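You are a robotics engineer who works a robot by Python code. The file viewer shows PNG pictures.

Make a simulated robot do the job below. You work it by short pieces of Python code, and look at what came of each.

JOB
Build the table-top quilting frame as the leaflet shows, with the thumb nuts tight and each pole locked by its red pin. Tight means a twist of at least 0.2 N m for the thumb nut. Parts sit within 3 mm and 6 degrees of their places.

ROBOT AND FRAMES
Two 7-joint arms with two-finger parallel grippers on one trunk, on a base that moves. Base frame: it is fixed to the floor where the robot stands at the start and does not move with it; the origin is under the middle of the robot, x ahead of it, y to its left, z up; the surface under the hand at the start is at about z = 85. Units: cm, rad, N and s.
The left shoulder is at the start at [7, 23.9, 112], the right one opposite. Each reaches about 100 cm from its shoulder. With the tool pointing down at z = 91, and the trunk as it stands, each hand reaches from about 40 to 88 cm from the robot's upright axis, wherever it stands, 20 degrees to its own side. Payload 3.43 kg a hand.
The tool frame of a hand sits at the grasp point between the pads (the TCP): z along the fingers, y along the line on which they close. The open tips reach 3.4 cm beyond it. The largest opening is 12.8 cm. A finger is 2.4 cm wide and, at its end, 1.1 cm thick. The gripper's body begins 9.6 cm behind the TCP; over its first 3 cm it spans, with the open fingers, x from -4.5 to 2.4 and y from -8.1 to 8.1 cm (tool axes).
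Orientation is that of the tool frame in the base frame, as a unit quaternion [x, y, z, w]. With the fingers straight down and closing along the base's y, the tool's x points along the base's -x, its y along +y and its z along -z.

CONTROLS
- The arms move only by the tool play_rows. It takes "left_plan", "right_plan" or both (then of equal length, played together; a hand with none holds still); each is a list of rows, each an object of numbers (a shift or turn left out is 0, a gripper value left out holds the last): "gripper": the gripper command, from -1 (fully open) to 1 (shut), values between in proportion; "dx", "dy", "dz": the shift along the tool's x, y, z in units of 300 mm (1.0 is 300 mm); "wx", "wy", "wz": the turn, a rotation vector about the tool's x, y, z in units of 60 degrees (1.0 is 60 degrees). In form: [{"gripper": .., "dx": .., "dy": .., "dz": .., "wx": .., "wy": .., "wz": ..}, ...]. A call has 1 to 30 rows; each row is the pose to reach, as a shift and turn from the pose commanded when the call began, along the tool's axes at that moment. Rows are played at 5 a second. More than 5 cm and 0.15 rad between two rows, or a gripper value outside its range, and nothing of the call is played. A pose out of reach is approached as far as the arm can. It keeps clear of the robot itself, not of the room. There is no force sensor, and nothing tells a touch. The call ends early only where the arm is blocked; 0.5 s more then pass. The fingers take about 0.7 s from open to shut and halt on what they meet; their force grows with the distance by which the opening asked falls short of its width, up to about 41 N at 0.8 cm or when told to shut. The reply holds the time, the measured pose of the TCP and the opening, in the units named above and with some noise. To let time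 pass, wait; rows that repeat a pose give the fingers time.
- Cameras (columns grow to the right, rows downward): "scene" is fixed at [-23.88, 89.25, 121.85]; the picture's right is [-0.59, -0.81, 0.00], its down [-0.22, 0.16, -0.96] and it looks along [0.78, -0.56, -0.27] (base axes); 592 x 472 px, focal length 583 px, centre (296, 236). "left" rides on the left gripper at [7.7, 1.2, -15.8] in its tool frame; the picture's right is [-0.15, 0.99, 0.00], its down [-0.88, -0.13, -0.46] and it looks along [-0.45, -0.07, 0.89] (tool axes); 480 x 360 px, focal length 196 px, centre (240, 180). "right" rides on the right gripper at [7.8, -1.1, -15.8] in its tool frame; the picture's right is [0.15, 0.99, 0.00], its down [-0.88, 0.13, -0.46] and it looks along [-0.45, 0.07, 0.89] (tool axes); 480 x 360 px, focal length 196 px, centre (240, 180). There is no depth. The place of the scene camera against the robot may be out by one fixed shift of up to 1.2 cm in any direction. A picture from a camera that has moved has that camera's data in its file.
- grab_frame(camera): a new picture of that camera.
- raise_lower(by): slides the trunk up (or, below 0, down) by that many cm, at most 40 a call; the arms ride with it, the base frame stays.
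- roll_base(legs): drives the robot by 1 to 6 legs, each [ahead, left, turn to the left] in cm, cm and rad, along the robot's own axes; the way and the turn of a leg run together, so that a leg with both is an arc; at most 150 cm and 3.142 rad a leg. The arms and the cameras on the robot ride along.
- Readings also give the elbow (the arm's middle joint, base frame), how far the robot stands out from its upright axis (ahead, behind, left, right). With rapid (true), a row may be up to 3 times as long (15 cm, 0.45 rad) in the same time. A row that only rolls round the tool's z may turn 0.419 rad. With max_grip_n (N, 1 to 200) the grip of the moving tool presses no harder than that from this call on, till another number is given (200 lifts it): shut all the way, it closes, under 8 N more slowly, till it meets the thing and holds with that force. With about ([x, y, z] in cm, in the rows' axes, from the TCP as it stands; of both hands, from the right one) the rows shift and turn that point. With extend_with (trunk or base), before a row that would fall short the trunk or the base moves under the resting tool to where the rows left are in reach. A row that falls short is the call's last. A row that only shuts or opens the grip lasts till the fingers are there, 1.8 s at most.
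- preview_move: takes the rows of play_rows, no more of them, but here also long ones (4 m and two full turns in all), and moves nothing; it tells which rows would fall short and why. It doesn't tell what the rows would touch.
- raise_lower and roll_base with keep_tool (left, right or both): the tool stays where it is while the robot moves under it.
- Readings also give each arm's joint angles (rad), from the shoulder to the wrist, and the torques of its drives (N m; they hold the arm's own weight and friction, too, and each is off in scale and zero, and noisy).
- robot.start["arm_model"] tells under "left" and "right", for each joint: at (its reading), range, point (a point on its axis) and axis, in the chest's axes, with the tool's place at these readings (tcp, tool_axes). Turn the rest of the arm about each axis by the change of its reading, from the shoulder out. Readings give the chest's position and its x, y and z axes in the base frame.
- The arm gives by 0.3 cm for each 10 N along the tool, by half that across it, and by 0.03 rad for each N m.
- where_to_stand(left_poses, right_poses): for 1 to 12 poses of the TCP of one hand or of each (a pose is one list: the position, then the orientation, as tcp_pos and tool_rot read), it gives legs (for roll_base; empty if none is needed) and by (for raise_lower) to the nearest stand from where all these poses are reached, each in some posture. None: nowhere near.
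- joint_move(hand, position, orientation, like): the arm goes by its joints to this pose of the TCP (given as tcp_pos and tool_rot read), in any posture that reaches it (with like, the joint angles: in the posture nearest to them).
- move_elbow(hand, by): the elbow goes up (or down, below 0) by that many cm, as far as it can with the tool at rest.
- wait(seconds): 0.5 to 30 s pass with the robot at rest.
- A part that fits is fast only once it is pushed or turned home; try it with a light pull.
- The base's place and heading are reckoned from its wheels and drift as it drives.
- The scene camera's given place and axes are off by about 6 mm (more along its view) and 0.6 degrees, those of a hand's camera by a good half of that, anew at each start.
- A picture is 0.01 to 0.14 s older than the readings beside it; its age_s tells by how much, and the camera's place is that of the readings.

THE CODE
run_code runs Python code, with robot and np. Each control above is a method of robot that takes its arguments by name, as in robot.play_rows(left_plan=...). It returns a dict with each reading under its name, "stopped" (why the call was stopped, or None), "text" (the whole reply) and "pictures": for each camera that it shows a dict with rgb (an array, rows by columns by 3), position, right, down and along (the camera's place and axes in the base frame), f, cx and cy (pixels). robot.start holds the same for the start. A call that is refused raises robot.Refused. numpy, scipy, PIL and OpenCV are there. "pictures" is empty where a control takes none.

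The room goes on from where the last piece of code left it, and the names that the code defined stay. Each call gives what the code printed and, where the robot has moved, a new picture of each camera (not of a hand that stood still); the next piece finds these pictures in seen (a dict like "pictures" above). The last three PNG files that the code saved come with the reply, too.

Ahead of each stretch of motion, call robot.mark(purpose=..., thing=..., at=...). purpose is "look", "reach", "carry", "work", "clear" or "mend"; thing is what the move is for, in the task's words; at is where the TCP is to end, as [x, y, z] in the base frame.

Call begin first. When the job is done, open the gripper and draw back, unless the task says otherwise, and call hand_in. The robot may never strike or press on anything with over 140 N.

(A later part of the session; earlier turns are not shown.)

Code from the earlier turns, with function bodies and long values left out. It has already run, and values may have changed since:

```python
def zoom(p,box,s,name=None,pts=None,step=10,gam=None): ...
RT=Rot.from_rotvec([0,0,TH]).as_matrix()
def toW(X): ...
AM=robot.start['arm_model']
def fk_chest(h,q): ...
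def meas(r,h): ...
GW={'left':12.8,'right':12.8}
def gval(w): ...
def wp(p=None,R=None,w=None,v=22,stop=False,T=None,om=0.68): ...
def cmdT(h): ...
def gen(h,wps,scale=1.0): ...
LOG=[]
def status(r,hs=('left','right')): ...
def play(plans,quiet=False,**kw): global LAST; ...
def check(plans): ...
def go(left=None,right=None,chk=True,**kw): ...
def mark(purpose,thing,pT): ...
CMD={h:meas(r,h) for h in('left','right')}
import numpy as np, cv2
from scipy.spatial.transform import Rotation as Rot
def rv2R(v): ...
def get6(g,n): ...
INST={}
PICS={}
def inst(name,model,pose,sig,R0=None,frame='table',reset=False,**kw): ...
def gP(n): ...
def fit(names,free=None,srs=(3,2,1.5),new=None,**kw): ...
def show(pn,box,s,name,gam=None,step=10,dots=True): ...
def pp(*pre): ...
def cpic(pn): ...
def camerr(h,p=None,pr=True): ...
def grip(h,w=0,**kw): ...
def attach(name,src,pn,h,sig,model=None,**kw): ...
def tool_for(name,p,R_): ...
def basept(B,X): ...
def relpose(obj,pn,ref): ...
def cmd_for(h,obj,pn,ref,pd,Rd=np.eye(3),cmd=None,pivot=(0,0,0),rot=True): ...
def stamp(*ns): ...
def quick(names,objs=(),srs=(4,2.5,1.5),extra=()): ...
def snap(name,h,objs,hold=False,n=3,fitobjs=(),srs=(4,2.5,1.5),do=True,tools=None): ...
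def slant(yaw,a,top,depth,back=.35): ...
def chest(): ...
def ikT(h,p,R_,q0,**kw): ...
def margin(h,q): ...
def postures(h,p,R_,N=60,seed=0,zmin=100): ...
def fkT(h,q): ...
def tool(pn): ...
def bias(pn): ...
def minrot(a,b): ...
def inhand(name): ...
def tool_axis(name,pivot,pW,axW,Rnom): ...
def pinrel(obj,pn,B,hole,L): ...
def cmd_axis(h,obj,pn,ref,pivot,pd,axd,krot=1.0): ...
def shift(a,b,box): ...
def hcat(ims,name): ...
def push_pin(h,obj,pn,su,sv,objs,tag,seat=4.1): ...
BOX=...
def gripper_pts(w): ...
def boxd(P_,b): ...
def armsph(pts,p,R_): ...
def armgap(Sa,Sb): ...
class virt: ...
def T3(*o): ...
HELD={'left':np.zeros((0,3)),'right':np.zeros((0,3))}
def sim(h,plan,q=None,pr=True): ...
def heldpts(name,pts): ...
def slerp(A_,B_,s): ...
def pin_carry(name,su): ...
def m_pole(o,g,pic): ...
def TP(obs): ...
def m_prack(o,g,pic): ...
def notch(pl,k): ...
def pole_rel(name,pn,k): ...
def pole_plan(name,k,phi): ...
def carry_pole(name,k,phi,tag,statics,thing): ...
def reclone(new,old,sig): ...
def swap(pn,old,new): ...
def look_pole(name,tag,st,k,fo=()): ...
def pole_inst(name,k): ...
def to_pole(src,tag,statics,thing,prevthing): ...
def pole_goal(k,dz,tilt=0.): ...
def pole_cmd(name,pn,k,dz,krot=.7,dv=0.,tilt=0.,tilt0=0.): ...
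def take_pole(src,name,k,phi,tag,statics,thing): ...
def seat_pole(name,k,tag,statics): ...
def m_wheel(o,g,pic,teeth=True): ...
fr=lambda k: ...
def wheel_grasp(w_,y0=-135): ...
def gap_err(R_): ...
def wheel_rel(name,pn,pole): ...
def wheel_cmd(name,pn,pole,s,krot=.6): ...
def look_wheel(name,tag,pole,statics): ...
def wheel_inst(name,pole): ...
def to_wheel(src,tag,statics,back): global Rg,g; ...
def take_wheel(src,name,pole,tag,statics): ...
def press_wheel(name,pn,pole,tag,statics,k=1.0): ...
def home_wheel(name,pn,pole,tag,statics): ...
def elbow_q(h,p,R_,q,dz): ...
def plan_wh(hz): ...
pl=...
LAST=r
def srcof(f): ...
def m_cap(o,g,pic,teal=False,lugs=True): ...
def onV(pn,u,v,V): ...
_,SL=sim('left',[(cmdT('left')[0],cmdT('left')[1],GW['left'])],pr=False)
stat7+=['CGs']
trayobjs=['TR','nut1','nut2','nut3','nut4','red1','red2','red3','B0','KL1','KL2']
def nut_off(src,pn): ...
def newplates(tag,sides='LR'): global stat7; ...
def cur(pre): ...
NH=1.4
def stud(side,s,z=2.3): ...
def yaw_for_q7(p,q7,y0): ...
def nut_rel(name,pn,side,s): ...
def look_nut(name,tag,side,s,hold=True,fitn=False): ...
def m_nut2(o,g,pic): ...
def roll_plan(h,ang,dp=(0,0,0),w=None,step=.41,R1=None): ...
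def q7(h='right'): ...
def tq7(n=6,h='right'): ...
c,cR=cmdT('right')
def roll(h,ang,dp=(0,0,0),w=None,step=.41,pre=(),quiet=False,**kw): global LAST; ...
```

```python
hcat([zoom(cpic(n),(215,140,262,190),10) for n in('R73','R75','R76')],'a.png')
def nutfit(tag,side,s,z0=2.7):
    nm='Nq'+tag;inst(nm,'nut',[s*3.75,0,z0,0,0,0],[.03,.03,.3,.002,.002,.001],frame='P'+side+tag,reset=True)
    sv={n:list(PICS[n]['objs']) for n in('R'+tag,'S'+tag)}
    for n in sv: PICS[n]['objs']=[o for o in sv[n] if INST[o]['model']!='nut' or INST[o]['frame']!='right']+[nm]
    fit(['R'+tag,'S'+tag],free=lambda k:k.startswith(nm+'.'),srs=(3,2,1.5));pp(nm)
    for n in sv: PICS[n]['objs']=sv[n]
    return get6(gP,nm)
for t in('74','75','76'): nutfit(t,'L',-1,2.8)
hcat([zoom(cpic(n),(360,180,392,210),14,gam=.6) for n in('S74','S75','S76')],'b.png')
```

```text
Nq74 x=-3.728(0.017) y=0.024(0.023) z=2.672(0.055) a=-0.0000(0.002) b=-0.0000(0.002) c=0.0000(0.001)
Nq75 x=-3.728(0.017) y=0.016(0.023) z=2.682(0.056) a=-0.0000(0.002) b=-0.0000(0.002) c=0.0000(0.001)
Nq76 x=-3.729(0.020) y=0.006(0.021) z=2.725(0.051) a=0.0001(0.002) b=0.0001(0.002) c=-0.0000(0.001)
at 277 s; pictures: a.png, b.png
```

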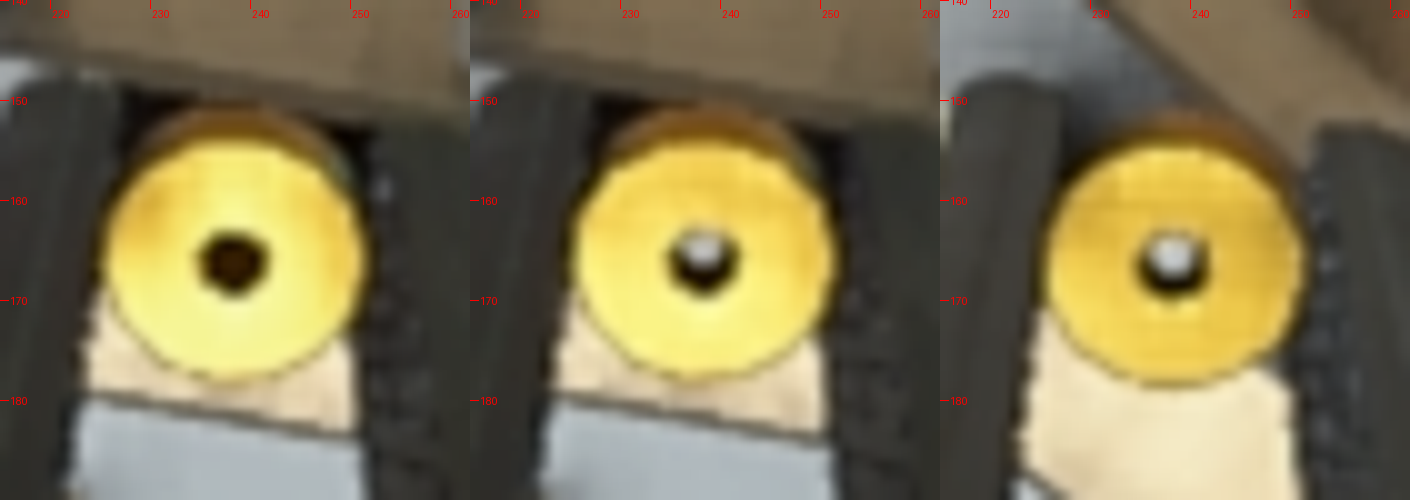

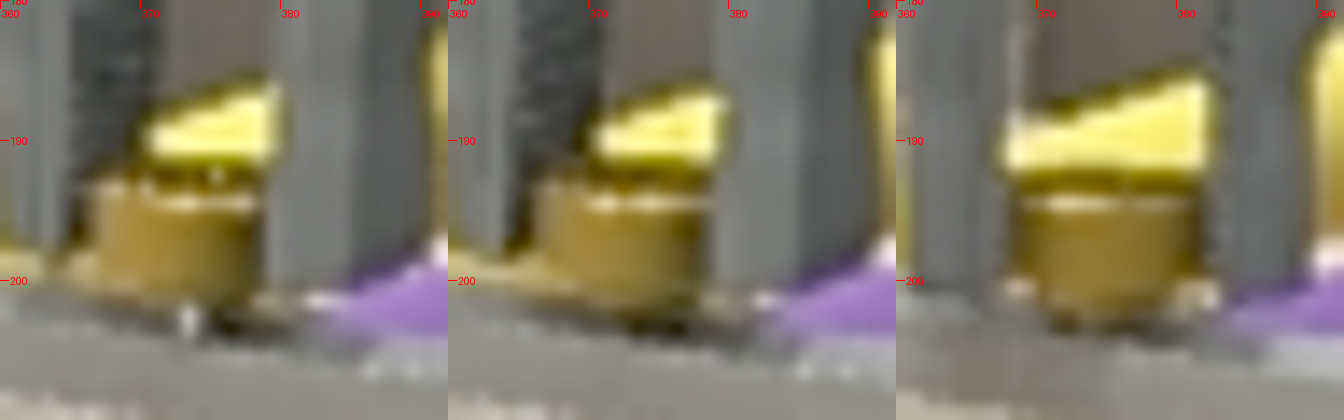

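```python
def stroke(lo=-2.75,hi=2.85,dp=(0,0,0),dz=-.1,wo=3.4):
    roll('right',lo-q7(),dp,w=wo,pre=[wo]);a=q7()
    snap('Rtmp','right',[],do=False)
    roll('right',hi-a,(0,0,dz),w=0,pre=[0])
stroke(dp=(-.05,0,.1))
d=look_nut('N2','77','L',-1);nutfit('77','L',-1,2.6)
hcat([zoom(cpic(n),(215,140,262,190),10) for n in('R76','Rtmp','R77')],'a.png')
hcat([zoom(cpic(n),(360,180,392,210),14,gam=.6) for n in('S75','S76','S77')],'b.png')
```

```text
t 281.3
right: at [ -3.45  17.6  105.01] err [-0.14 -0.06  0.11] rot [-1.  4.  6.] w 3.47 elbow [  6. -14. 132.]
    q [1.744, 0.485, -1.679, 2.19, -1.461, 1.459, -2.707] tq [16.97, 1.73, 14.51, 1.34, -0.07, 0.11, 0.22]
right tool [ -3.58  17.69 105.05] err [-0.27  0.02  0.14] rot mrad [-0.5  3.6  3.6]
t 285.7
right: at [ -3.36  17.49 104.83] err [-0.06 -0.17  0.03] rot [-1. -4.  0.] w 2.35 elbow [  4. -13. 141.]
    q [1.979, 0.433, -1.958, 2.192, -1.382, 1.197, 2.819] tq [16.21, 0.37, 13.07, 1.02, 0.59, -0.67, 0.25]
right tool [ -3.45  17.65 104.9 ] err [-0.14 -0.01  0.1 ] rot mrad [ 0.3 -1.7 -2.7]
R77 B0:26/0.45 PL77:10/0.23 TR:116/0.14 nut4:30/0.33 red1:24/0.27 red2:26/0.24 red3:25/0.22 QG:43/0.11 QP:33/0.18 QY:22/0.42 CGs77:32/0.08 N2:28/0.50
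S77 B0:117/0.15 PL77:59/0.25 PR8:34/0.24 TR:159/0.08 nut1:38/0.26 nut3:35/0.37 nut4:33/0.15 red1:25/0.24 red2:25/0.23 red3:23/0.27 KL1:24/0.20 KL2:25/0.13 PK:47/0.12 QG:63/0.14 QP:40/0.30 QY:28/0.29 CTs8:62/0.27 CGs77:72/0.15 N2:8/0.58
plate y 17.34 bias [-0.03 -0.02  0.11]
nut bottom - stud tip [ 0.12 -0.08 -1.15] axis [  -2.   -3. 1000.] top over plate 2.546
Nq77 x=-3.722(0.020) y=0.015(0.020) z=2.578(0.055) a=0.0001(0.002) b=0.0000(0.002) c=0.0000(0.001)
at 286 s; pictures: scene, right, a.png, b.png
```

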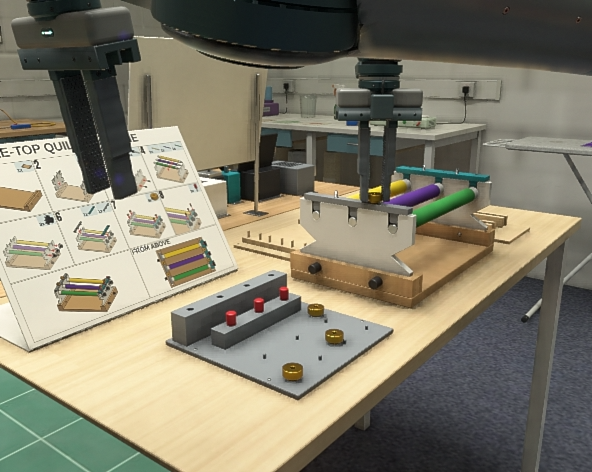

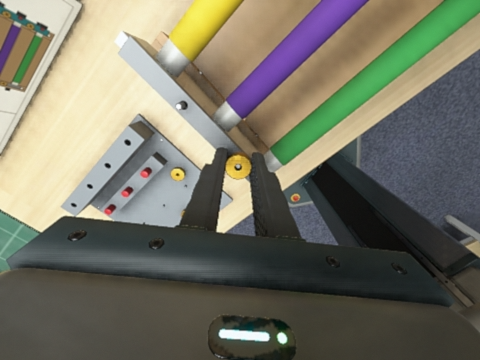

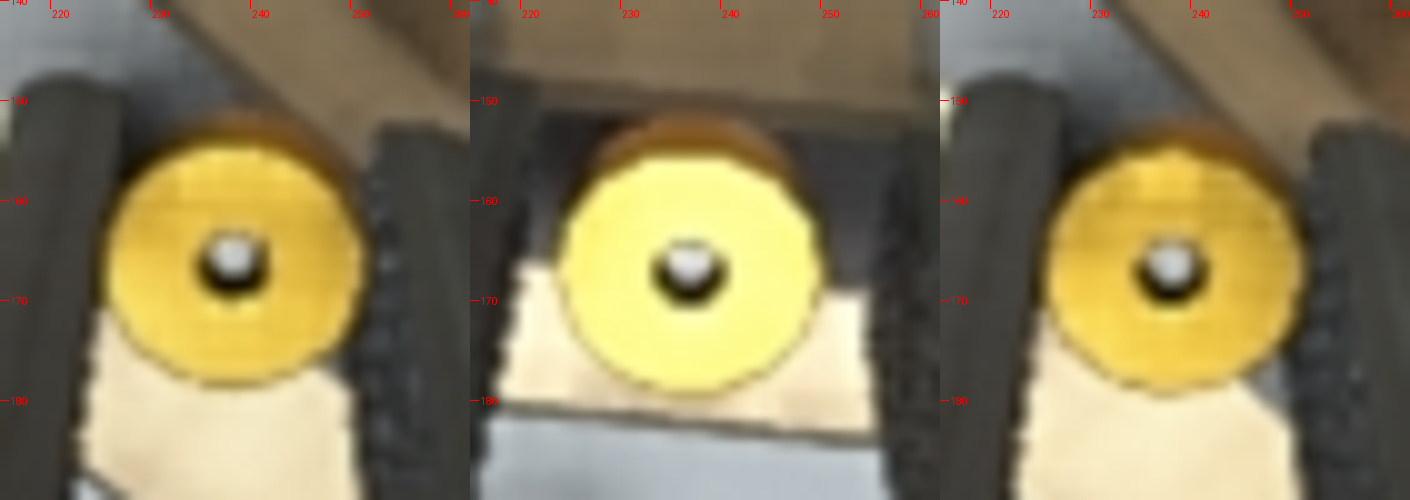

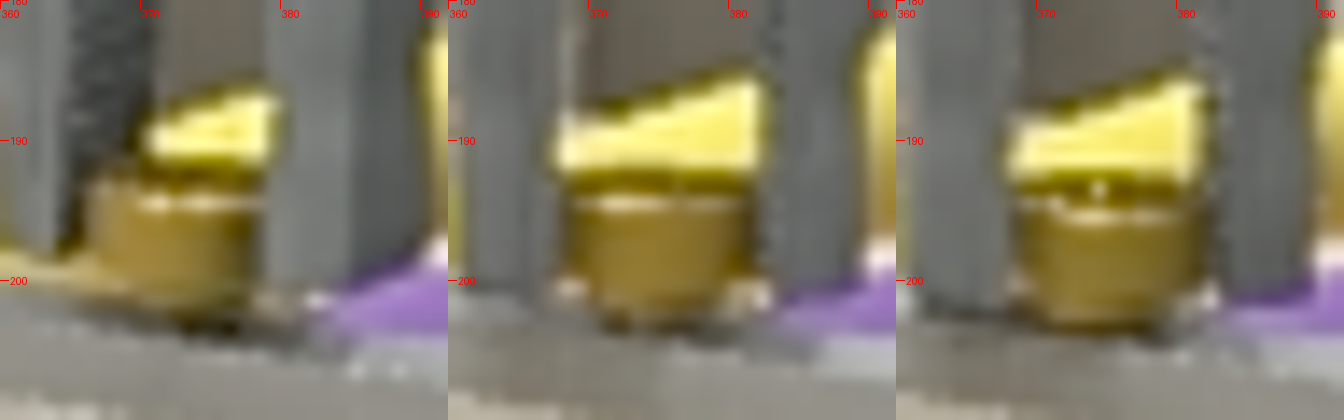

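```python
stroke(dp=(0,0,.05))
d=look_nut('N2','78','L',-1);nutfit('78','L',-1,2.5)
hcat([zoom(cpic(n),(215,140,262,190),10) for n in('R77','Rtmp','R78')],'a.png')
hcat([zoom(cpic(n),(360,180,392,210),14,gam=.6) for n in('S76','S77','S78')],'b.png')
```

```text
t 289.8
right: at [ -3.37  17.59 104.97] err [-0.06 -0.08  0.12] rot [-2.  3. -2.] w 3.46 elbow [  6. -15. 132.]
    q [1.735, 0.485, -1.674, 2.19, -1.468, 1.466, -2.712] tq [16.85, 0.91, 13.43, 0.83, -0.13, 0.2, 0.25]
right tool [ -3.48  17.82 104.97] err [-0.17  0.16  0.12] rot mrad [-1.2  3.  -0.2]
t 294.0
right: at [ -3.43  17.51 104.95] err [-0.13 -0.15  0.2 ] rot [-5. -4.  1.] w 2.38 elbow [  4. -13. 140.]
    q [1.972, 0.435, -1.953, 2.194, -1.388, 1.204, 2.815] tq [16.68, 0.36, 12.81, 3.62, 0.66, -0.3, 0.22]
right tool [ -3.49  17.7  104.88] err [-0.19  0.04  0.12] rot mrad [-1.  -4.8 -1.3]
R78 B0:24/0.38 PL78:8/0.18 TR:116/0.15 nut4:28/0.34 red1:24/0.26 red2:25/0.27 red3:25/0.27 QG:37/0.13 QP:29/0.24 QY:19/0.37 CGs78:31/0.09 N2:32/0.48
S78 B0:119/0.17 PL78:73/0.19 PR8:34/0.22 TR:157/0.08 nut1:38/0.25 nut3:35/0.37 nut4:33/0.16 red1:25/0.24 red2:25/0.24 red3:23/0.26 KL1:24/0.19 KL2:25/0.11 PK:47/0.11 QG:65/0.13 QP:40/0.25 QY:30/0.23 CTs8:64/0.25 CGs78:68/0.15 N2:9/0.45
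plate y 17.28 bias [-0.11 -0.03  0.12]
nut bottom - stud tip [ 0.06 -0.03 -1.2 ] axis [  -4.    3. 1000.] top over plate 2.5
Nq78 x=-3.737(0.021) y=0.009(0.019) z=2.532(0.051) a=0.0000(0.002) b=0.0000(0.002) c=0.0000(0.001)
at 294 s; pictures: scene, a.png, b.png
```

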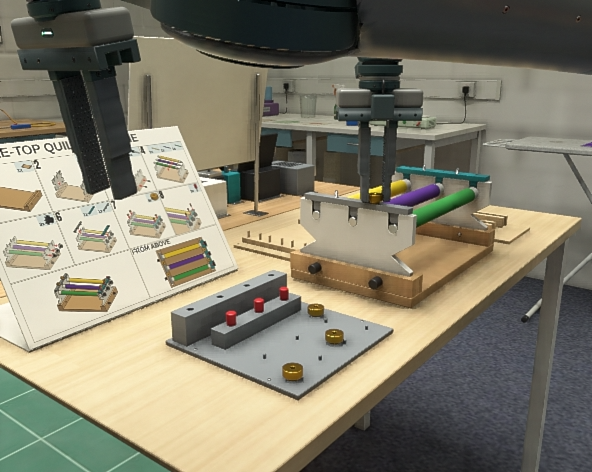

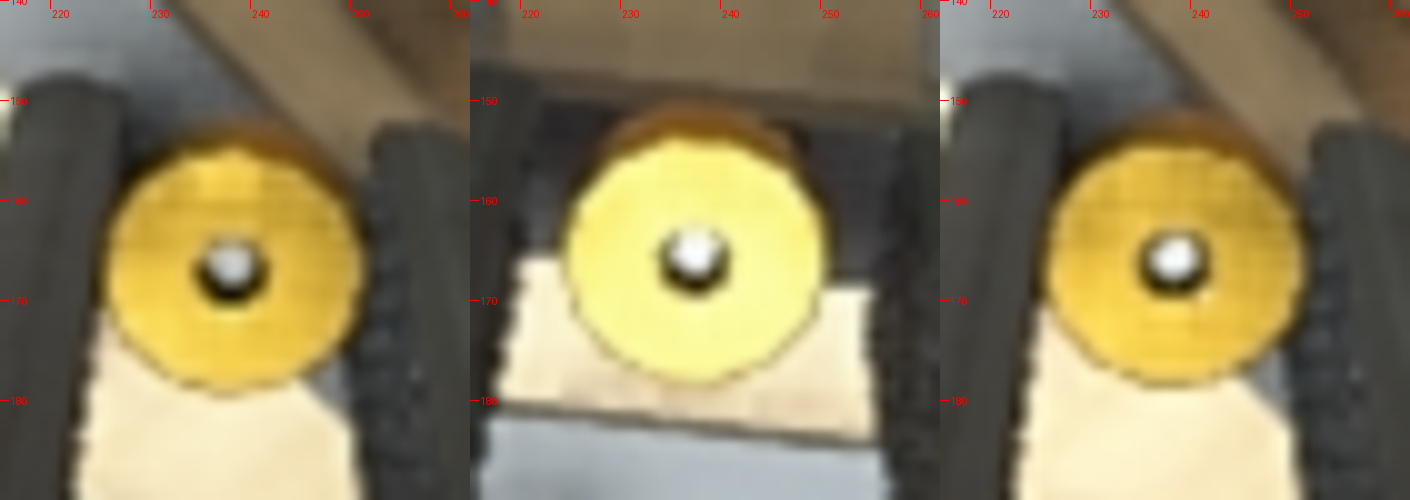

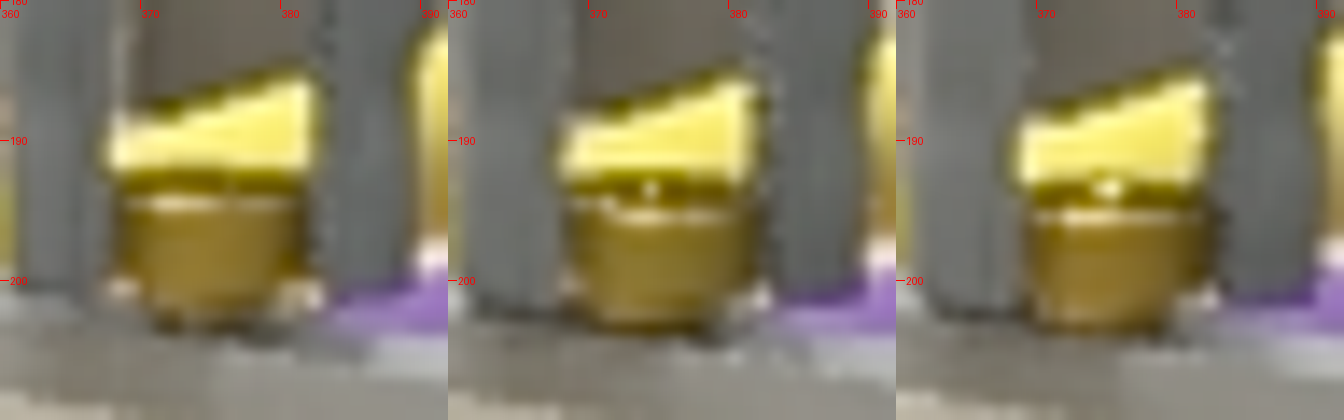

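```python
stroke(dp=(0,0,.02))
d=look_nut('N2','79','L',-1);nutfit('79','L',-1,2.4)
hcat([zoom(cpic(n),(215,140,262,190),10) for n in('R78','Rtmp','R79')],'a.png')
hcat([zoom(cpic(n),(360,180,392,210),14,gam=.6) for n in('S77','S78','S79')],'b.png')
```

```text
t 298.2
right: at [ -3.34  17.53 104.8 ] err [-0.04 -0.14  0.03] rot [ 3. -0.  1.] w 3.46 elbow [  6. -15. 132.]
    q [1.74, 0.489, -1.681, 2.196, -1.473, 1.457, -2.716] tq [17.98, 2.51, 14.18, 0.93, -0.04, 0.11, 0.1]
right tool [ -3.55  17.65 105.  ] err [-0.25 -0.02  0.22] rot mrad [0.6 0.2 2.7]
t 302.4
right: at [ -3.22  17.58 104.72] err [ 0.09 -0.08  0.05] rot [-2.  1. -4.] w 2.35 elbow [  5. -13. 140.]
    q [1.965, 0.436, -1.95, 2.19, -1.388, 1.206, 2.813] tq [17.95, 1.81, 11.87, 2.04, 0.41, -0.23, 0.08]
right tool [ -3.42  17.71 104.59] err [-0.11  0.05 -0.08] rot mrad [-1.1  2.9 -4.7]
R79 B0:23/0.39 PL79:9/0.23 TR:116/0.16 nut4:31/0.28 red1:24/0.27 red2:26/0.29 red3:25/0.26 QG:42/0.12 QP:35/0.20 QY:24/0.49 CGs79:33/0.08 N2:32/0.41
S79 B0:120/0.16 PL79:74/0.18 PR8:33/0.24 TR:157/0.09 nut1:37/0.25 nut3:35/0.38 nut4:32/0.16 red1:25/0.24 red2:25/0.23 red3:23/0.24 KL1:24/0.17 KL2:25/0.11 PK:46/0.11 QG:63/0.12 QP:42/0.27 QY:26/0.30 CTs8:62/0.25 CGs79:67/0.12 N2:10/0.55
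plate y 17.33 bias [-0.09  0.08  0.06]
nut bottom - stud tip [ 0.06  0.03 -1.34] axis [   3.   -1. 1000.] top over plate 2.361
Nq79 x=-3.722(0.021) y=0.017(0.020) z=2.431(0.047) a=0.0000(0.002) b=-0.0000(0.002) c=-0.0000(0.001)
at 302 s; pictures: scene, a.png, b.png
```

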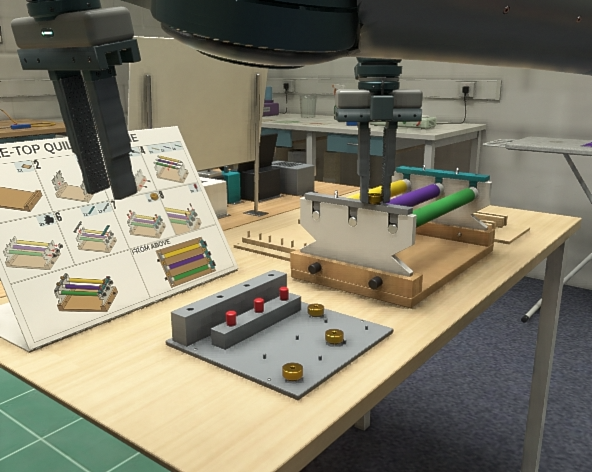

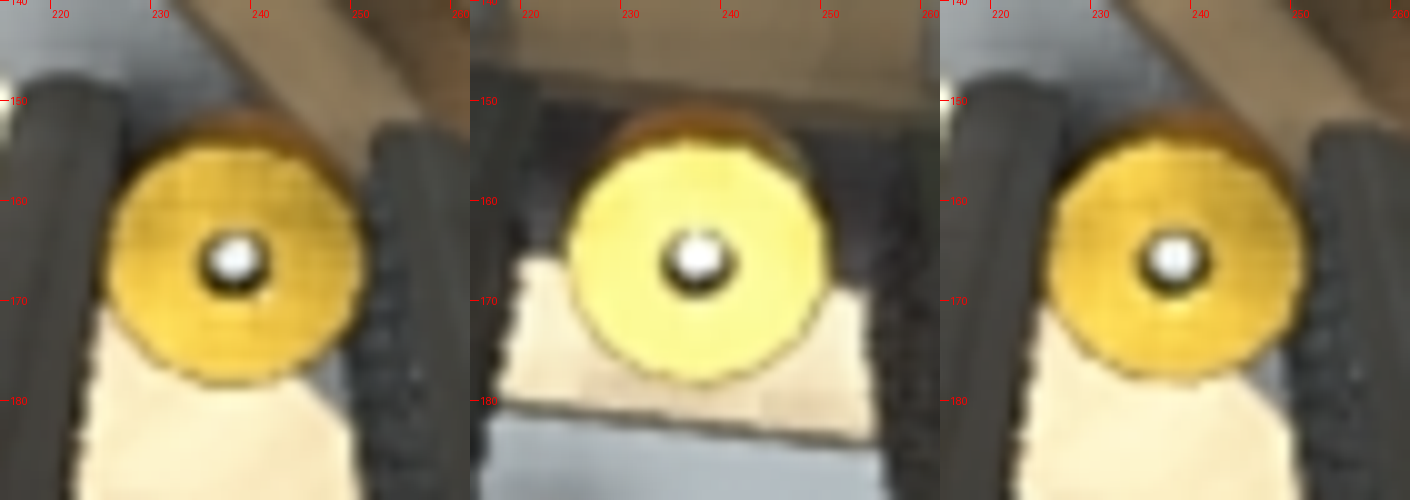

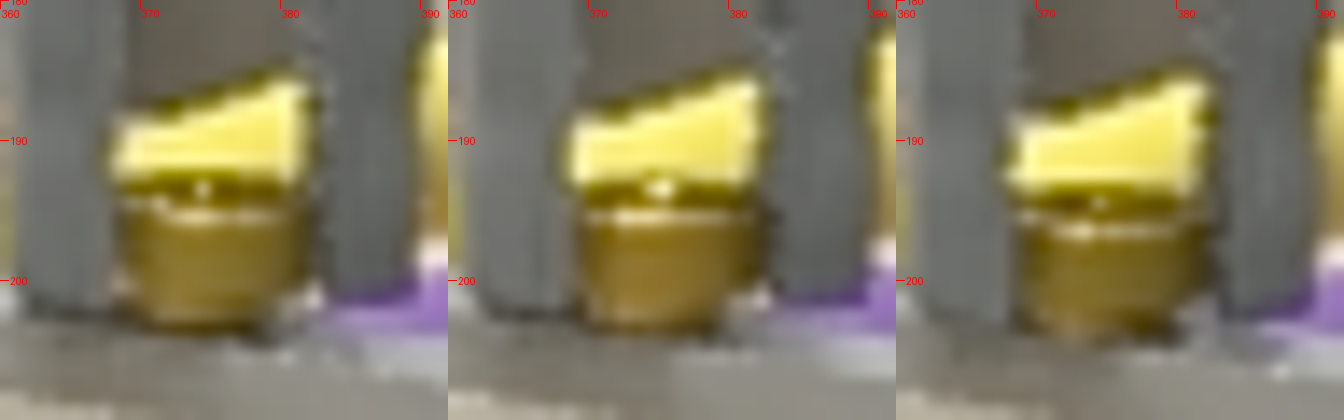

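```python
stroke(dp=(0,-.03,.12),dz=-.06)
d=look_nut('N2','80','L',-1);nutfit('80','L',-1,2.35)
hcat([zoom(cpic(n),(215,140,262,190),10) for n in('R79','Rtmp','R80')],'a.png')
hcat([zoom(cpic(n),(360,180,392,210),14,gam=.6) for n in('S78','S79','S80')],'b.png')
```

```text
t 306.5
right: at [ -3.56  17.49 104.86] err [-0.26 -0.14  0.07] rot [ 3. -0.  1.] w 3.43 elbow [  6. -15. 132.]
    q [1.744, 0.49, -1.679, 2.197, -1.47, 1.457, -2.714] tq [17.17, 1.72, 13.38, 1.4, -0.19, 0.05, 0.02]
right tool [ -3.6   17.58 104.84] err [-0.29 -0.06  0.04] rot mrad [ 5.  -0.3  1.4]
t 310.9
right: at [ -3.36  17.63 104.87] err [-0.06 -0.01  0.14] rot [-1. -4.  1.] w 2.39 elbow [  5. -13. 140.]
    q [1.972, 0.435, -1.953, 2.196, -1.389, 1.203, 2.813] tq [15.76, 1.89, 11.03, 1.74, 0.15, 0.13, 0.4]
right tool [ -3.39  17.66 104.87] err [-0.09  0.03  0.13] rot mrad [-0.2 -3.9  2.8]
R80 B0:13/0.30 PL80:8/0.16 TR:120/0.15 nut4:30/0.29 red1:24/0.28 red2:25/0.28 red3:24/0.22 QG:41/0.08 QP:31/0.15 QY:21/0.33 CGs80:27/0.16 N2:27/0.70
S80 B0:118/0.16 PL80:67/0.25 PR8:33/0.25 TR:156/0.09 nut1:38/0.25 nut3:35/0.38 nut4:33/0.16 red1:25/0.25 red2:25/0.23 red3:23/0.26 KL1:24/0.16 KL2:25/0.12 PK:47/0.11 QG:64/0.17 QP:41/0.24 QY:28/0.32 CTs8:62/0.26 CGs80:67/0.15 N2:8/0.27
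plate y 17.23 bias [-0.16  0.07  0.12]
nut bottom - stud tip [-0.    0.11 -1.21] axis [  -4.    4. 1000.] top over plate 2.494
Nq80 x=-3.720(0.021) y=0.024(0.020) z=2.407(0.051) a=0.0001(0.002) b=0.0000(0.002) c=0.0000(0.001)
at 311 s; pictures: scene, a.png, b.png
```

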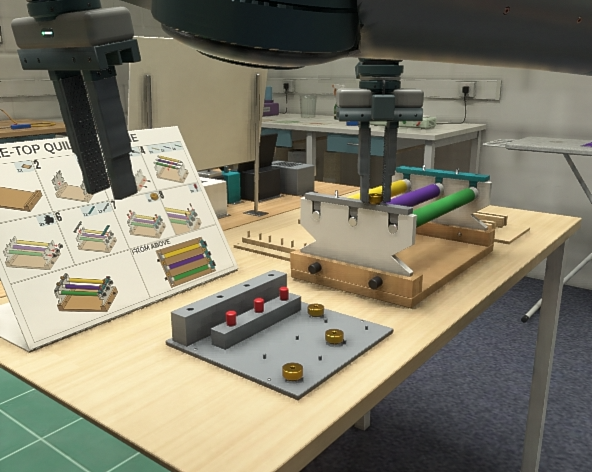

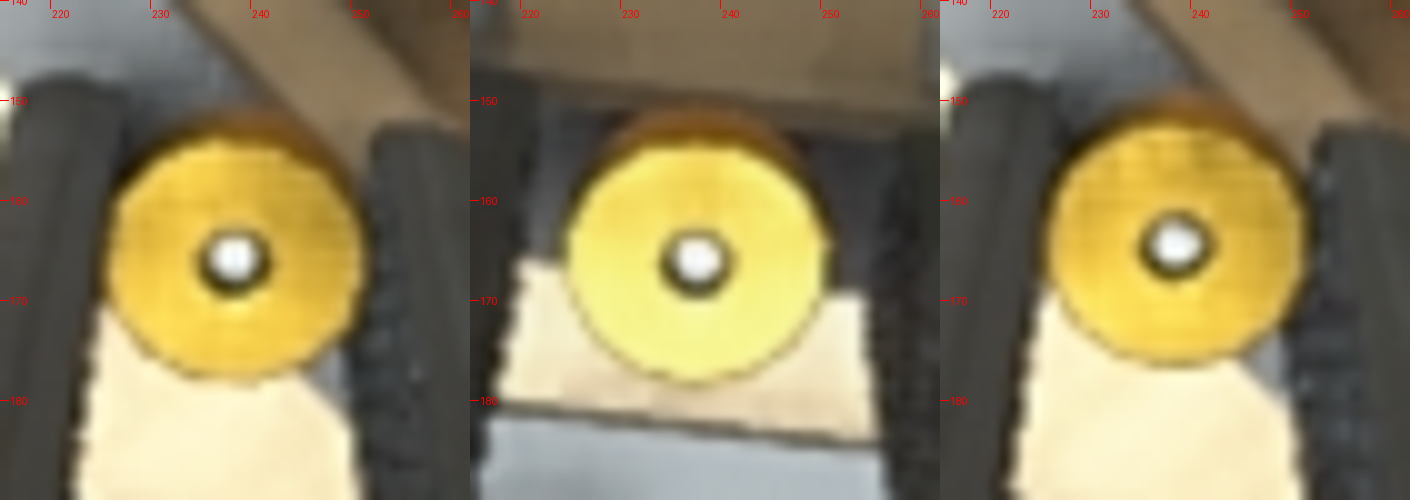

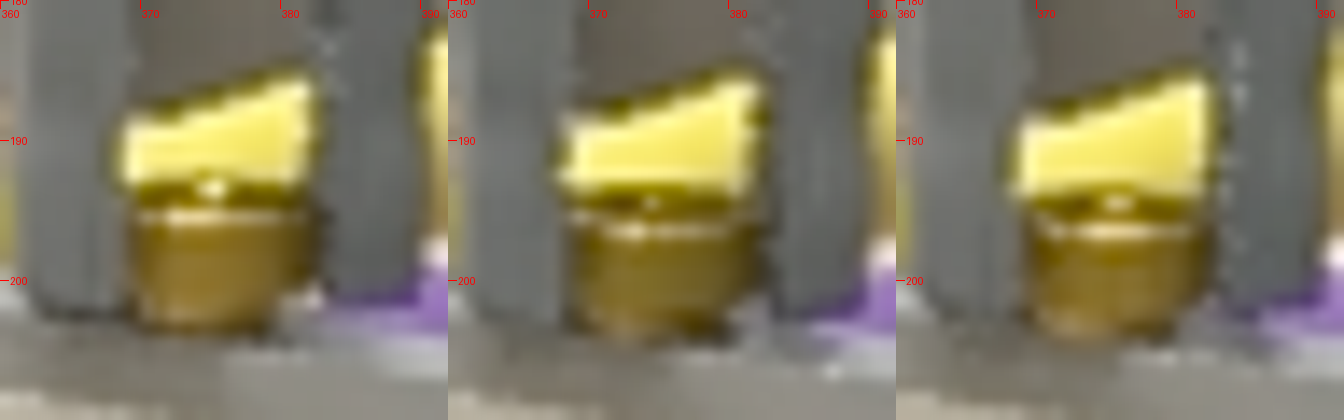

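```python
r=robot.grab_frame(camera='right');print([k for k in r.keys()])
def tqs(n=25,h='right'):
    T=[];Q=[]
    for i in range(n):
        r=robot.grab_frame(camera=h);T.append(r[h+'_joint torques']);Q.append(r[h+'_joint angles'])
    T=np.array(T);print('t',r['time_s'],'tq mean',np.round(T.mean(0),3),'sd',np.round(T.std(0),3),'q7',np.round(np.mean(Q,0)[6],4));return T
T=tqs();print(T[:,6])
print([(round(t,1),r['right_joint torques'][6]) for t,c_,r in LOG[-45:]])
```

```text
['stopped', 'text', 'taken', 'pictures']
Traceback (most recent call last):
  File "code134", line 7, in <module>
    T=tqs();print(T[:,6])
  File "code134", line 5, in tqs
    r=robot.grab_frame(camera=h);T.append(r[h+'_joint torques']);Q.append(r[h+'_joint angles'])
                                          ~^^^^^^^^^^^^^^^^^^^^
KeyError: 'right_joint torques'
at 311 s; pictures: none, as the robot has not moved
```

```python
print(r['text']);print([a for a in dir(robot) if not a.startswith('_')])
print([(round(t,1),r_['right_joint torques'][6]) for t,c_,r_ in LOG[-45:]])
r=robot.preview_move(right_plan=[dict(dz=0.0)]);print(r.keys(),r['text'])
```

```text
taken
['Refused', 'start']
[(194.5, 0.29), (195.3, 0.1), (201.7, 0.25), (203.4, 0.23), (204.8, 0.21), (206.3, 0.22), (207.3, 0.22), (210.6, 0.14), (216.4, 0.25), (219.4, 0.17), (220.0, 0.14), (226.7, 0.13), (228.1, 0.26), (229.7, 0.13), (230.8, 0.12), (232.9, 0.21), (237.5, 0.18), (238.3, 0.25), (241.6, 0.21), (242.9, 0.21), (244.3, 0.05), (246.9, 0.29), (249.9, 0.3), (250.5, 0.17), (255.8, 0.26), (256.9, 0.21), (258.1, 0.27), (259.7, 0.14), (262.0, 0.25), (265.3, 0.14), (266.5, 0.21), (267.5, 0.11), (270.6, 0.17), (271.9, 0.25), (272.7, 0.26), (273.7, 0.25), (277.2, 0.1), (281.3, 0.22), (285.7, 0.25), (289.8, 0.25), (294.0, 0.22), (298.2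, 0.1), (302.4, 0.08), (306.5, 0.02), (310.9, 0.4)]
dict_keys(['stopped', 'text', 'every row is in reach', 'pictures']) every row is in reach
at 311 s; pictures: scene
```

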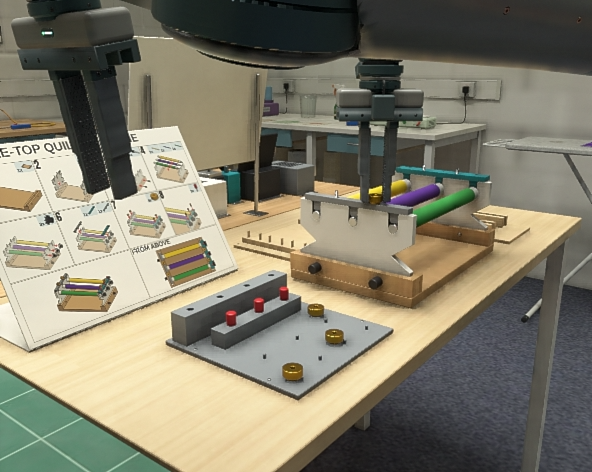

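```python
print(LAST["right joints allow a turn about the tool's z of"])
roll('right',.2,pre=[0],w=0,max_grip_n=36)
print(LAST["right joints allow a turn about the tool's z of"])
snap('R81','right',[],do=False)
hcat([zoom(cpic(n),(215,140,262,190),10) for n in('R79','R80','R81')],'a.png')
```

```text
[0.175, -5.76]
t 312.1
right: at [ -3.35  17.64 104.87] err [-0.04  0.01  0.14] rot [-3. -3.  8.] w 2.37 elbow [  4. -13. 140.]
    q [1.981, 0.431, -1.962, 2.194, -1.384, 1.194, 3.005] tq [17.48, 1.02, 12.9, 0.8, 0.52, -0.36, 0.54]
[0.0, -5.934]
right tool [ -3.57  17.79 104.82] err [-0.26  0.16  0.09] rot mrad [-1.4 -1.7 10.7]
at 312 s; pictures: scene, right, a.png
```

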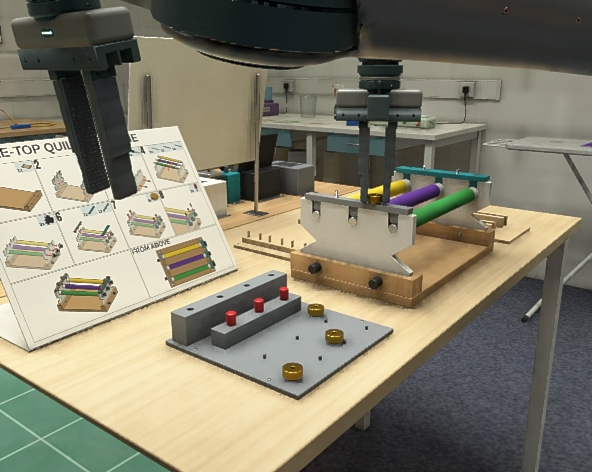

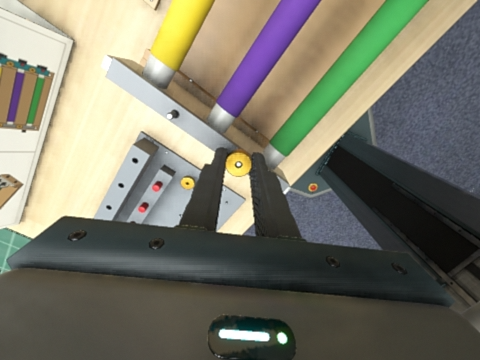

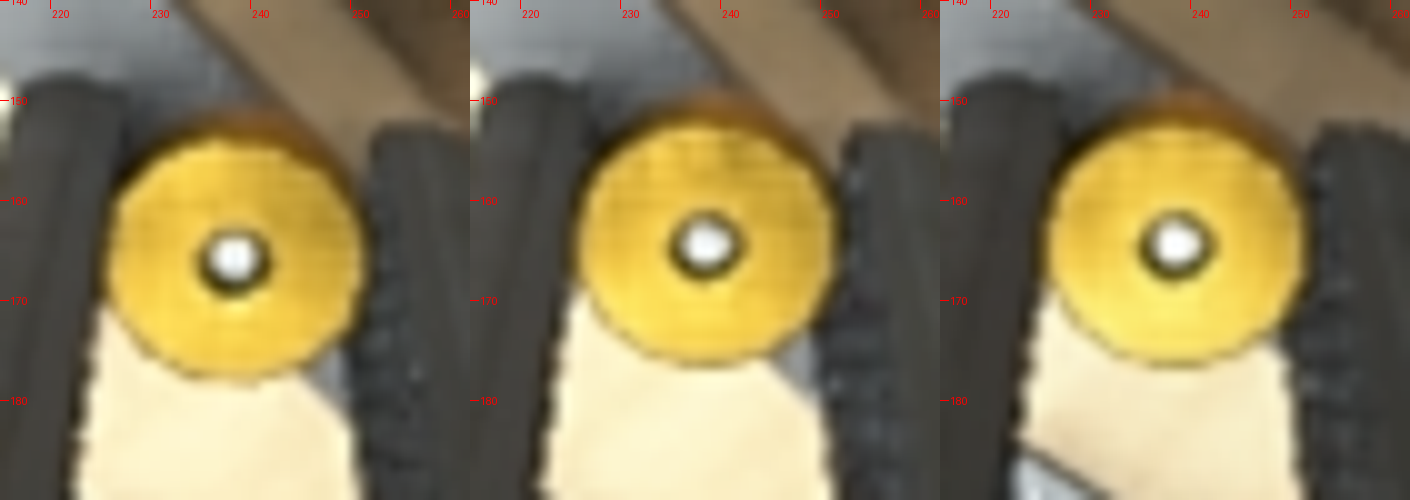

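```python
def fly_plan(h,wps,ang,t0=0.,t1=1.,R1=None):
    c,cR=cmdT(h);sc=1.0
    while True:
        pl=gen(h,wps,sc);n=len(pl);x=np.clip((np.arange(1,n+1)/n-t0)/(t1-t0),0,1)
        a=.2;s=np.where(x<a,x*x/(2*a),np.where(x>1-a,1-a-(1-x)**2/(2*a),x-a/2))/(1-a)
        if np.abs(np.diff(np.r_[0,s*ang])).max()<=.415: break
        sc*=1.04
    return [(p,cR@rv2R([0,0,ang*t]),w) for (p,_,w),t in zip(pl,s)],s*ang
def fly(h,pl,an,quiet=False,dry=False,**kw):
    global LAST
    c,cR=cmdT(h);rows=[]
    for (p,_,w),a in zip(pl,an):
        d=cR.T@(p-c)/30;rows.append(dict(dx=float(d[0]),dy=float(d[1]),dz=float(d[2]),wz=float(a/np.radians(60)),gripper=float(gval(w))))
    t=robot.preview_move(**{h+'_plan':rows})['text']
    if 'every row is in reach' not in t or 'short' in t: raise RuntimeError(t)
    if dry: return
    r=robot.play_rows(**{h+'_plan':rows},**kw);LAST=r;GW[h]=pl[-1][2];CMD[h]=(toW(pl[-1][0]),RT@pl[-1][1])
    LOG.append((r['time_s'],{k:cmdT(k) for k in CMD},{k:x for k,x in r.items() if k not in('pictures','text')}))
    if r['stopped']:
        print('STOPPED',r['stopped']);print(r['text']);status(r,[h]);CMD[h]=meas(r,h);raise RuntimeError('stopped')
    if not quiet: print('t',r['time_s'],'rows',len(rows));status(r,[h])
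def yaw_now(h='right'):
    x=cmdT(h)[1][:,0];return np.degrees(np.arctan2(-x[1],-x[0]))
def ang_to(yaw,near):
    a=np.radians(yaw_now()-yaw);return a+2*np.pi*np.round((near-a)/(2*np.pi))
HELD['right']=np.zeros((0,3))
inst('NL1','nut',[-3.75,0,2.41,0,0,0],[.03,.03,.04,.002,.002,.001],frame=cur('PL'),reset=True);stat7+=['NL1']
p=stud('L',-1,2.41);BOX['sL1']=([p[0]-1.15,p[1]-1.15,101],[p[0]+1.15,p[1]+1.15,102.55])
c,cR=cmdT('right');print(yaw_now(),cR[:,2])
g=np.r_[get6(gP,'nut1')[:2],89.58];e=np.array([-.3,.05,.08]);ang=ang_to(-45,-3.5);print(ang)
pl,an=fly_plan('right',[wp(w=3.6,T=.1,stop=True),wp(c+[0,0,3.5],v=14),wp((-7,32,106),v=22),wp(g-e+[0,0,6],v=20),wp(g-e,v=7)],ang,.12,.85)
q,S=sim('right',pl);print(armgap(S,SL),np.round(an,2));fly('right',pl,an,dry=True)
```

```text
118.3019977870291 [-0. -0. -1.]
-3.4330277707114343
right 17 rows; margin (0.01, 6, 3) q end [ 0.88 -0.37 -1.09  1.33 -2.46  1.99 -0.74] elbow [-11.  17. 102.] {'fing-PL': (1.2, 0), 'fing-QG': (2.3, 0), 'fing-QP': (2.3, 0), 'fing-sL1': (0.8, 1), 'fing-CGs': (0.2, 0), 'arm-sL1': (-2.5, 12), 'arm-CGs': (-5.6, 15), 'arm-PL': (-5.2, 16), 'arm-QG': (-3.3, 16), 'arm-QP': (2.5, 13), 'fing-nut1': (0.8, 16), 'fing-tray': (0.2, 16), 'fing-table': (1.1, 16)}
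(np.float64(7.8), 12) [-0.   -0.   -0.06 -0.27 -0.59 -0.94 -1.29 -1.63 -1.98 -2.32 -2.67 -3.01 -3.29 -3.42 -3.43 -3.43 -3.43]
at 312 s; pictures: scene
```

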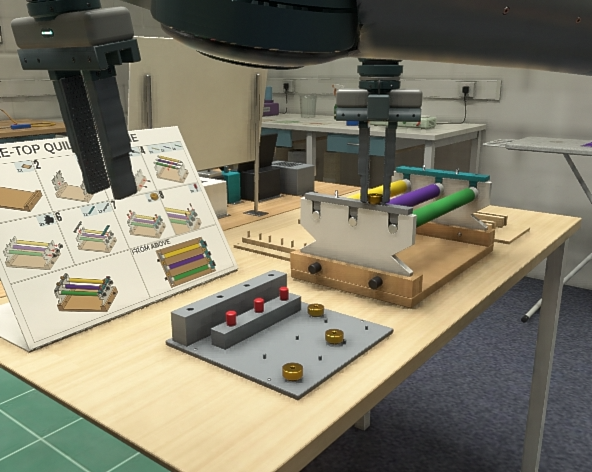

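```python
def ik_chest(h,p,R,q0,it=60,mid=0.0):
    q=np.array(q0,float); rg=np.array(AM[h]['range'])
    for k in range(it):
        pp_,RR,pts,axs=fk_chest(h,q)
        e=np.r_[(p-pp_)/30,Rot.from_matrix(R@RR.T).as_rotvec()]
        J=np.vstack([np.cross(axs,pp_-pts).T/30,axs.T])
        n=np.linalg.norm(e)
        if n<2e-4: break
        if n>0.1: e=e*0.1/n
        dq=J.T@np.linalg.solve(J@J.T+1e-4*np.eye(6),e)
        mg=np.where(dq>0,rg[:,1]-q,q-rg[:,0]);w=np.clip(mg/0.1,0.02,1);Jw=J*w
        dq=(w[:,None]*Jw.T)@np.linalg.solve(Jw@Jw.T+1e-4*np.eye(6),e)
        q=np.clip(q+dq,rg[:,0]+.005,rg[:,1]-.005)
    return q,n,pts
qa=[1.744,0.49,-1.679,2.197,-1.47,1.457,-2.714];p0_,R0__=fkT('right',qa)[:2]
sim('right',[(p0_,R0__@rv2R([0,0,a]),3) for a in np.linspace(0,5.56,15)],qa);print('real: 1.972 0.435 -1.953 2.196 -1.389 1.203 2.813 elbow 140')
q,S=sim('right',pl);print(armgap(S,SL))
```

```text
right 15 rows; margin (0.19, 7, 14) q end [ 1.97  0.44 -1.95  2.2  -1.39  1.2   2.81] elbow [  5. -14. 140.] {'fing-PL': (1.5, 0), 'fing-QG': (2.6, 0), 'fing-QP': (2.6, 0), 'fing-sL1': (0.0, 4), 'fing-CGs': (0.5, 0)}
real: 1.972 0.435 -1.953 2.196 -1.389 1.203 2.813 elbow 140
right 17 rows; margin (0.0, 7, 0) q end [ 1.52 -0.31 -1.88  1.33 -1.55  1.28 -0.42] elbow [ -2.  17. 123.] {'fing-PL': (1.2, 0), 'fing-QG': (2.3, 0), 'fing-QP': (2.3, 0), 'fing-sL1': (0.8, 1), 'fing-CGs': (0.2, 0), 'fing-nut1': (0.8, 16), 'fing-tray': (0.2, 16), 'fing-table': (1.1, 16)}
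(np.float64(7.8), 12)
at 312 s; pictures: none, as the robot has not moved
```

```python
mark('reach','thumb nut',g)
try:
    fly('right',pl,an,max_grip_n=200)
except robot.Refused as ex:
    print('REFUSED',ex);raise
snap('R82','right',trayobjs,do=False);d=nut_off('nut1','R82');print(bias('R82'))
```

```text
REFUSED row 4 steps farther than a row can; nothing moved
Traceback (most recent call last):
  File "code139", line 3, in <module>
    fly('right',pl,an,max_grip_n=200)
    ~~~^^^^^^^^^^^^^^^^^^^^^^^^^^^^^^
  File "code137", line 17, in fly
    r=robot.play_rows(**{h+'_plan':rows},**kw);LAST=r;GW[h]=pl[-1][2];CMD[h]=(toW(pl[-1][0]),RT@pl[-1][1])
Refused: row 4 steps farther than a row can; nothing moved
at 312 s; pictures: scene
```

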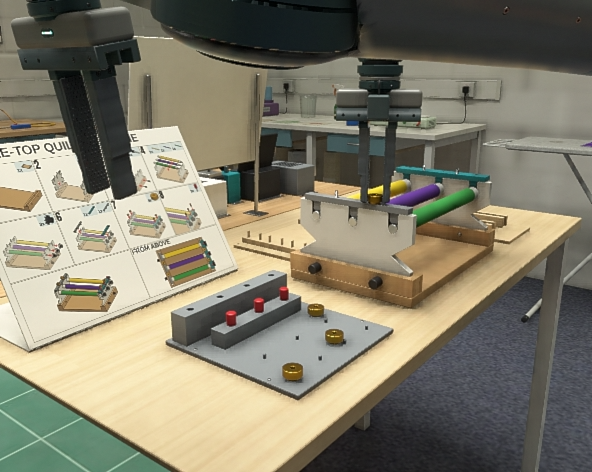

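```python
def fly_plan(h,wps,ang,i0=0,i1=0,lim=.149):
    c,cR=cmdT(h);sc=1.0
    while True:
        pl=gen(h,wps,sc);n=len(pl);m=n-i0-i1;wts=np.ones(m);wts[0]=wts[-1]=.55
        s=np.r_[np.zeros(i0),np.cumsum(wts)/wts.sum(),np.ones(i1)]
        if np.abs(np.diff(np.r_[0,s*ang])).max()<=lim: break
        sc*=1.03
    return [(p,cR@rv2R([0,0,ang*t]),w) for (p,_,w),t in zip(pl,s)],s*ang
ang=ang_to(-78,-2.9);print(ang)
pl,an=fly_plan('right',[wp(w=3.6,T=.1,stop=True),wp(c+[0,0,3.5],v=18),wp((-7,32,106),v=22),wp(g-e+[0,0,6],v=20),wp(g-e,v=9)],ang,2,1)
q,S=sim('right',pl);print(armgap(S,SL),len(pl),[round(p[2],1) for p in pl[:4]]);assert armgap(S,SL)[0]>3
fly('right',pl,an,max_grip_n=200)
snap('R82','right',trayobjs,do=False);d=nut_off('nut1','R82');print(bias('R82'))
```

```text
-2.857069117553306
right 24 rows; margin (0.0, 7, 0) q end [ 1.54 -0.32 -1.9   1.33 -1.52  1.25  0.15] elbow [ -2.  18. 123.] {'fing-PL': (1.2, 0), 'fing-QG': (2.3, 0), 'fing-QP': (2.3, 0), 'fing-sL1': (0.4, 0), 'fing-CGs': (0.2, 0), 'fing-nut1': (0.5, 21), 'fing-tray': (0.2, 23), 'fing-pg1': (2.3, 23), 'fing-table': (1.1, 23)}
(np.float64(6.1), 18) 24 [2.7, 3.6, 3.6, 3.6]
t 317.5 rows 24
right: at [-10.52  48.38  89.5 ] err [-0.21 -0.34  0.  ] rot [-3. -3.  0.] w 3.61 elbow [ -2.  17. 123.]
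    q [1.539, -0.302, -1.881, 1.37, -1.545, 1.269, 0.176] tq [17.01, 1.22, 12.35, 1.05, -0.2, -0.06, 0.38]
right tool [-10.62  48.43  89.4 ] err [-0.32 -0.3  -0.1 ] rot mrad [-3.  -2.8 -1.3]
R82 TR:64/0.10 nut1t:32/0.35 red1:25/0.17 Fright:37/0.21
nut-tool [-0.    0.32 -2.19] in tool [0.32 0.06 2.19]
(array([-0.27, -0.26, -0.03]), array([-0., -0., -0.]))
at 318 s; pictures: scene, right
```

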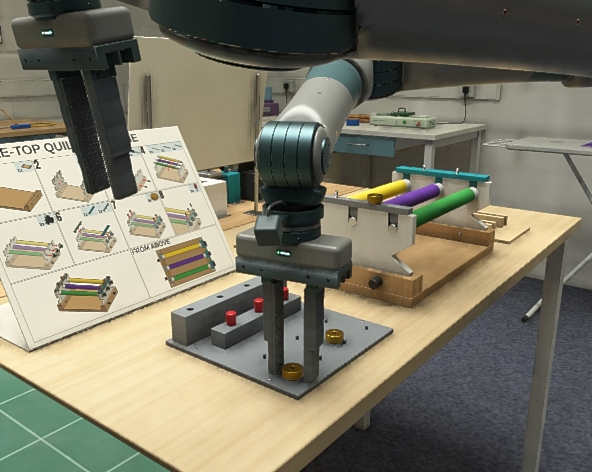

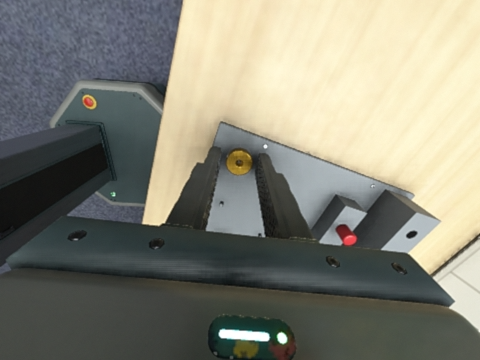

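```python
c,cR=cmdT('right')
play({'right':[(c+[0,.17,.05],cR,3.3),(c+[0,.29,.1],cR,3.1),(c+[0,.29,.1],cR,0)]})
def hold_nut(src,name,tag):
    trayobjs.remove(src);stat7.remove(src);BOX.pop(src)
    pic=snap('R'+tag,'right',trayobjs,True)
    attach(name,src+'t','R'+tag,'right',[.1,.15,.03,.003,.003,.001]);pic['objs'].append(name);quick(['R'+tag],[name],srs=(2.5,1.5));pp(name)
    HELD['right']=heldpts(name,[[1.3*np.cos(a),1.3*np.sin(a),-1] for a in np.arange(8)*np.pi/4]+[[0,0,-NH]])
hold_nut('nut1','N1','83')
tip=stud('L',1);print(tip)
e=np.array([-.22,-.05,.1]);c,cR=cmdT('right')
ang=ang_to(85,-2.9);tR=cR@rv2R([0,0,ang]);tp=tip+[0,0,.4+NH]-tR@inhand('N1')[0]-e
pl,an=fly_plan('right',[wp(c+[0,0,4],v=14),wp((-3,34,106),v=22),wp(tp+[-.2,1.5,2.5],v=20),wp(tp,v=7)],ang,2,1);q,S=sim('right',pl);print(armgap(S,SL))
```

```text
t 318.7 rows 3
right: at [-10.54  48.9   89.51] err [-0.23 -0.12 -0.09] rot [-4.  2. -1.] w 2.44 elbow [ -2.  17. 123.]
    q [1.539, -0.311, -1.878, 1.353, -1.539, 1.274, 0.168] tq [18.0, 1.57, 14.62, 1.53, -0.09, 0.11, 0.24]
right tool [-10.63  48.9   89.66] err [-0.32 -0.12  0.06] rot mrad [-3.9  0.6 -2.3]
R83 TR:64/0.14 red1:24/0.17
R83 TR:64/0.14 red1:24/0.17 N1:31/0.23
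N1 x=-0.037(0.024) y=0.021(0.022) z=2.405(0.030) a=-0.0000(0.003) b=0.0001(0.003) c=-0.0000(0.001)
[  4.01  17.69 102.41]
right 23 rows; margin (0.09, 2, 0) q end [ 1.7   0.52 -1.61  1.97 -1.46  1.55 -2.9 ] elbow [  6. -16. 130.] {'fing-table': (1.5, 0), 'held-table': (1.1, 0), 'fing-tray': (0.6, 0), 'held-tray': (0.2, 0), 'fing-sL2': (1.1, 22), 'held-sL2': (0.3, 22), 'held-CGs': (1.6, 22), 'fing-CGs': (2.0, 22), 'held-PL': (2.6, 22)}
(np.float64(8.8), 3)
at 319 s; pictures: scene, right
```

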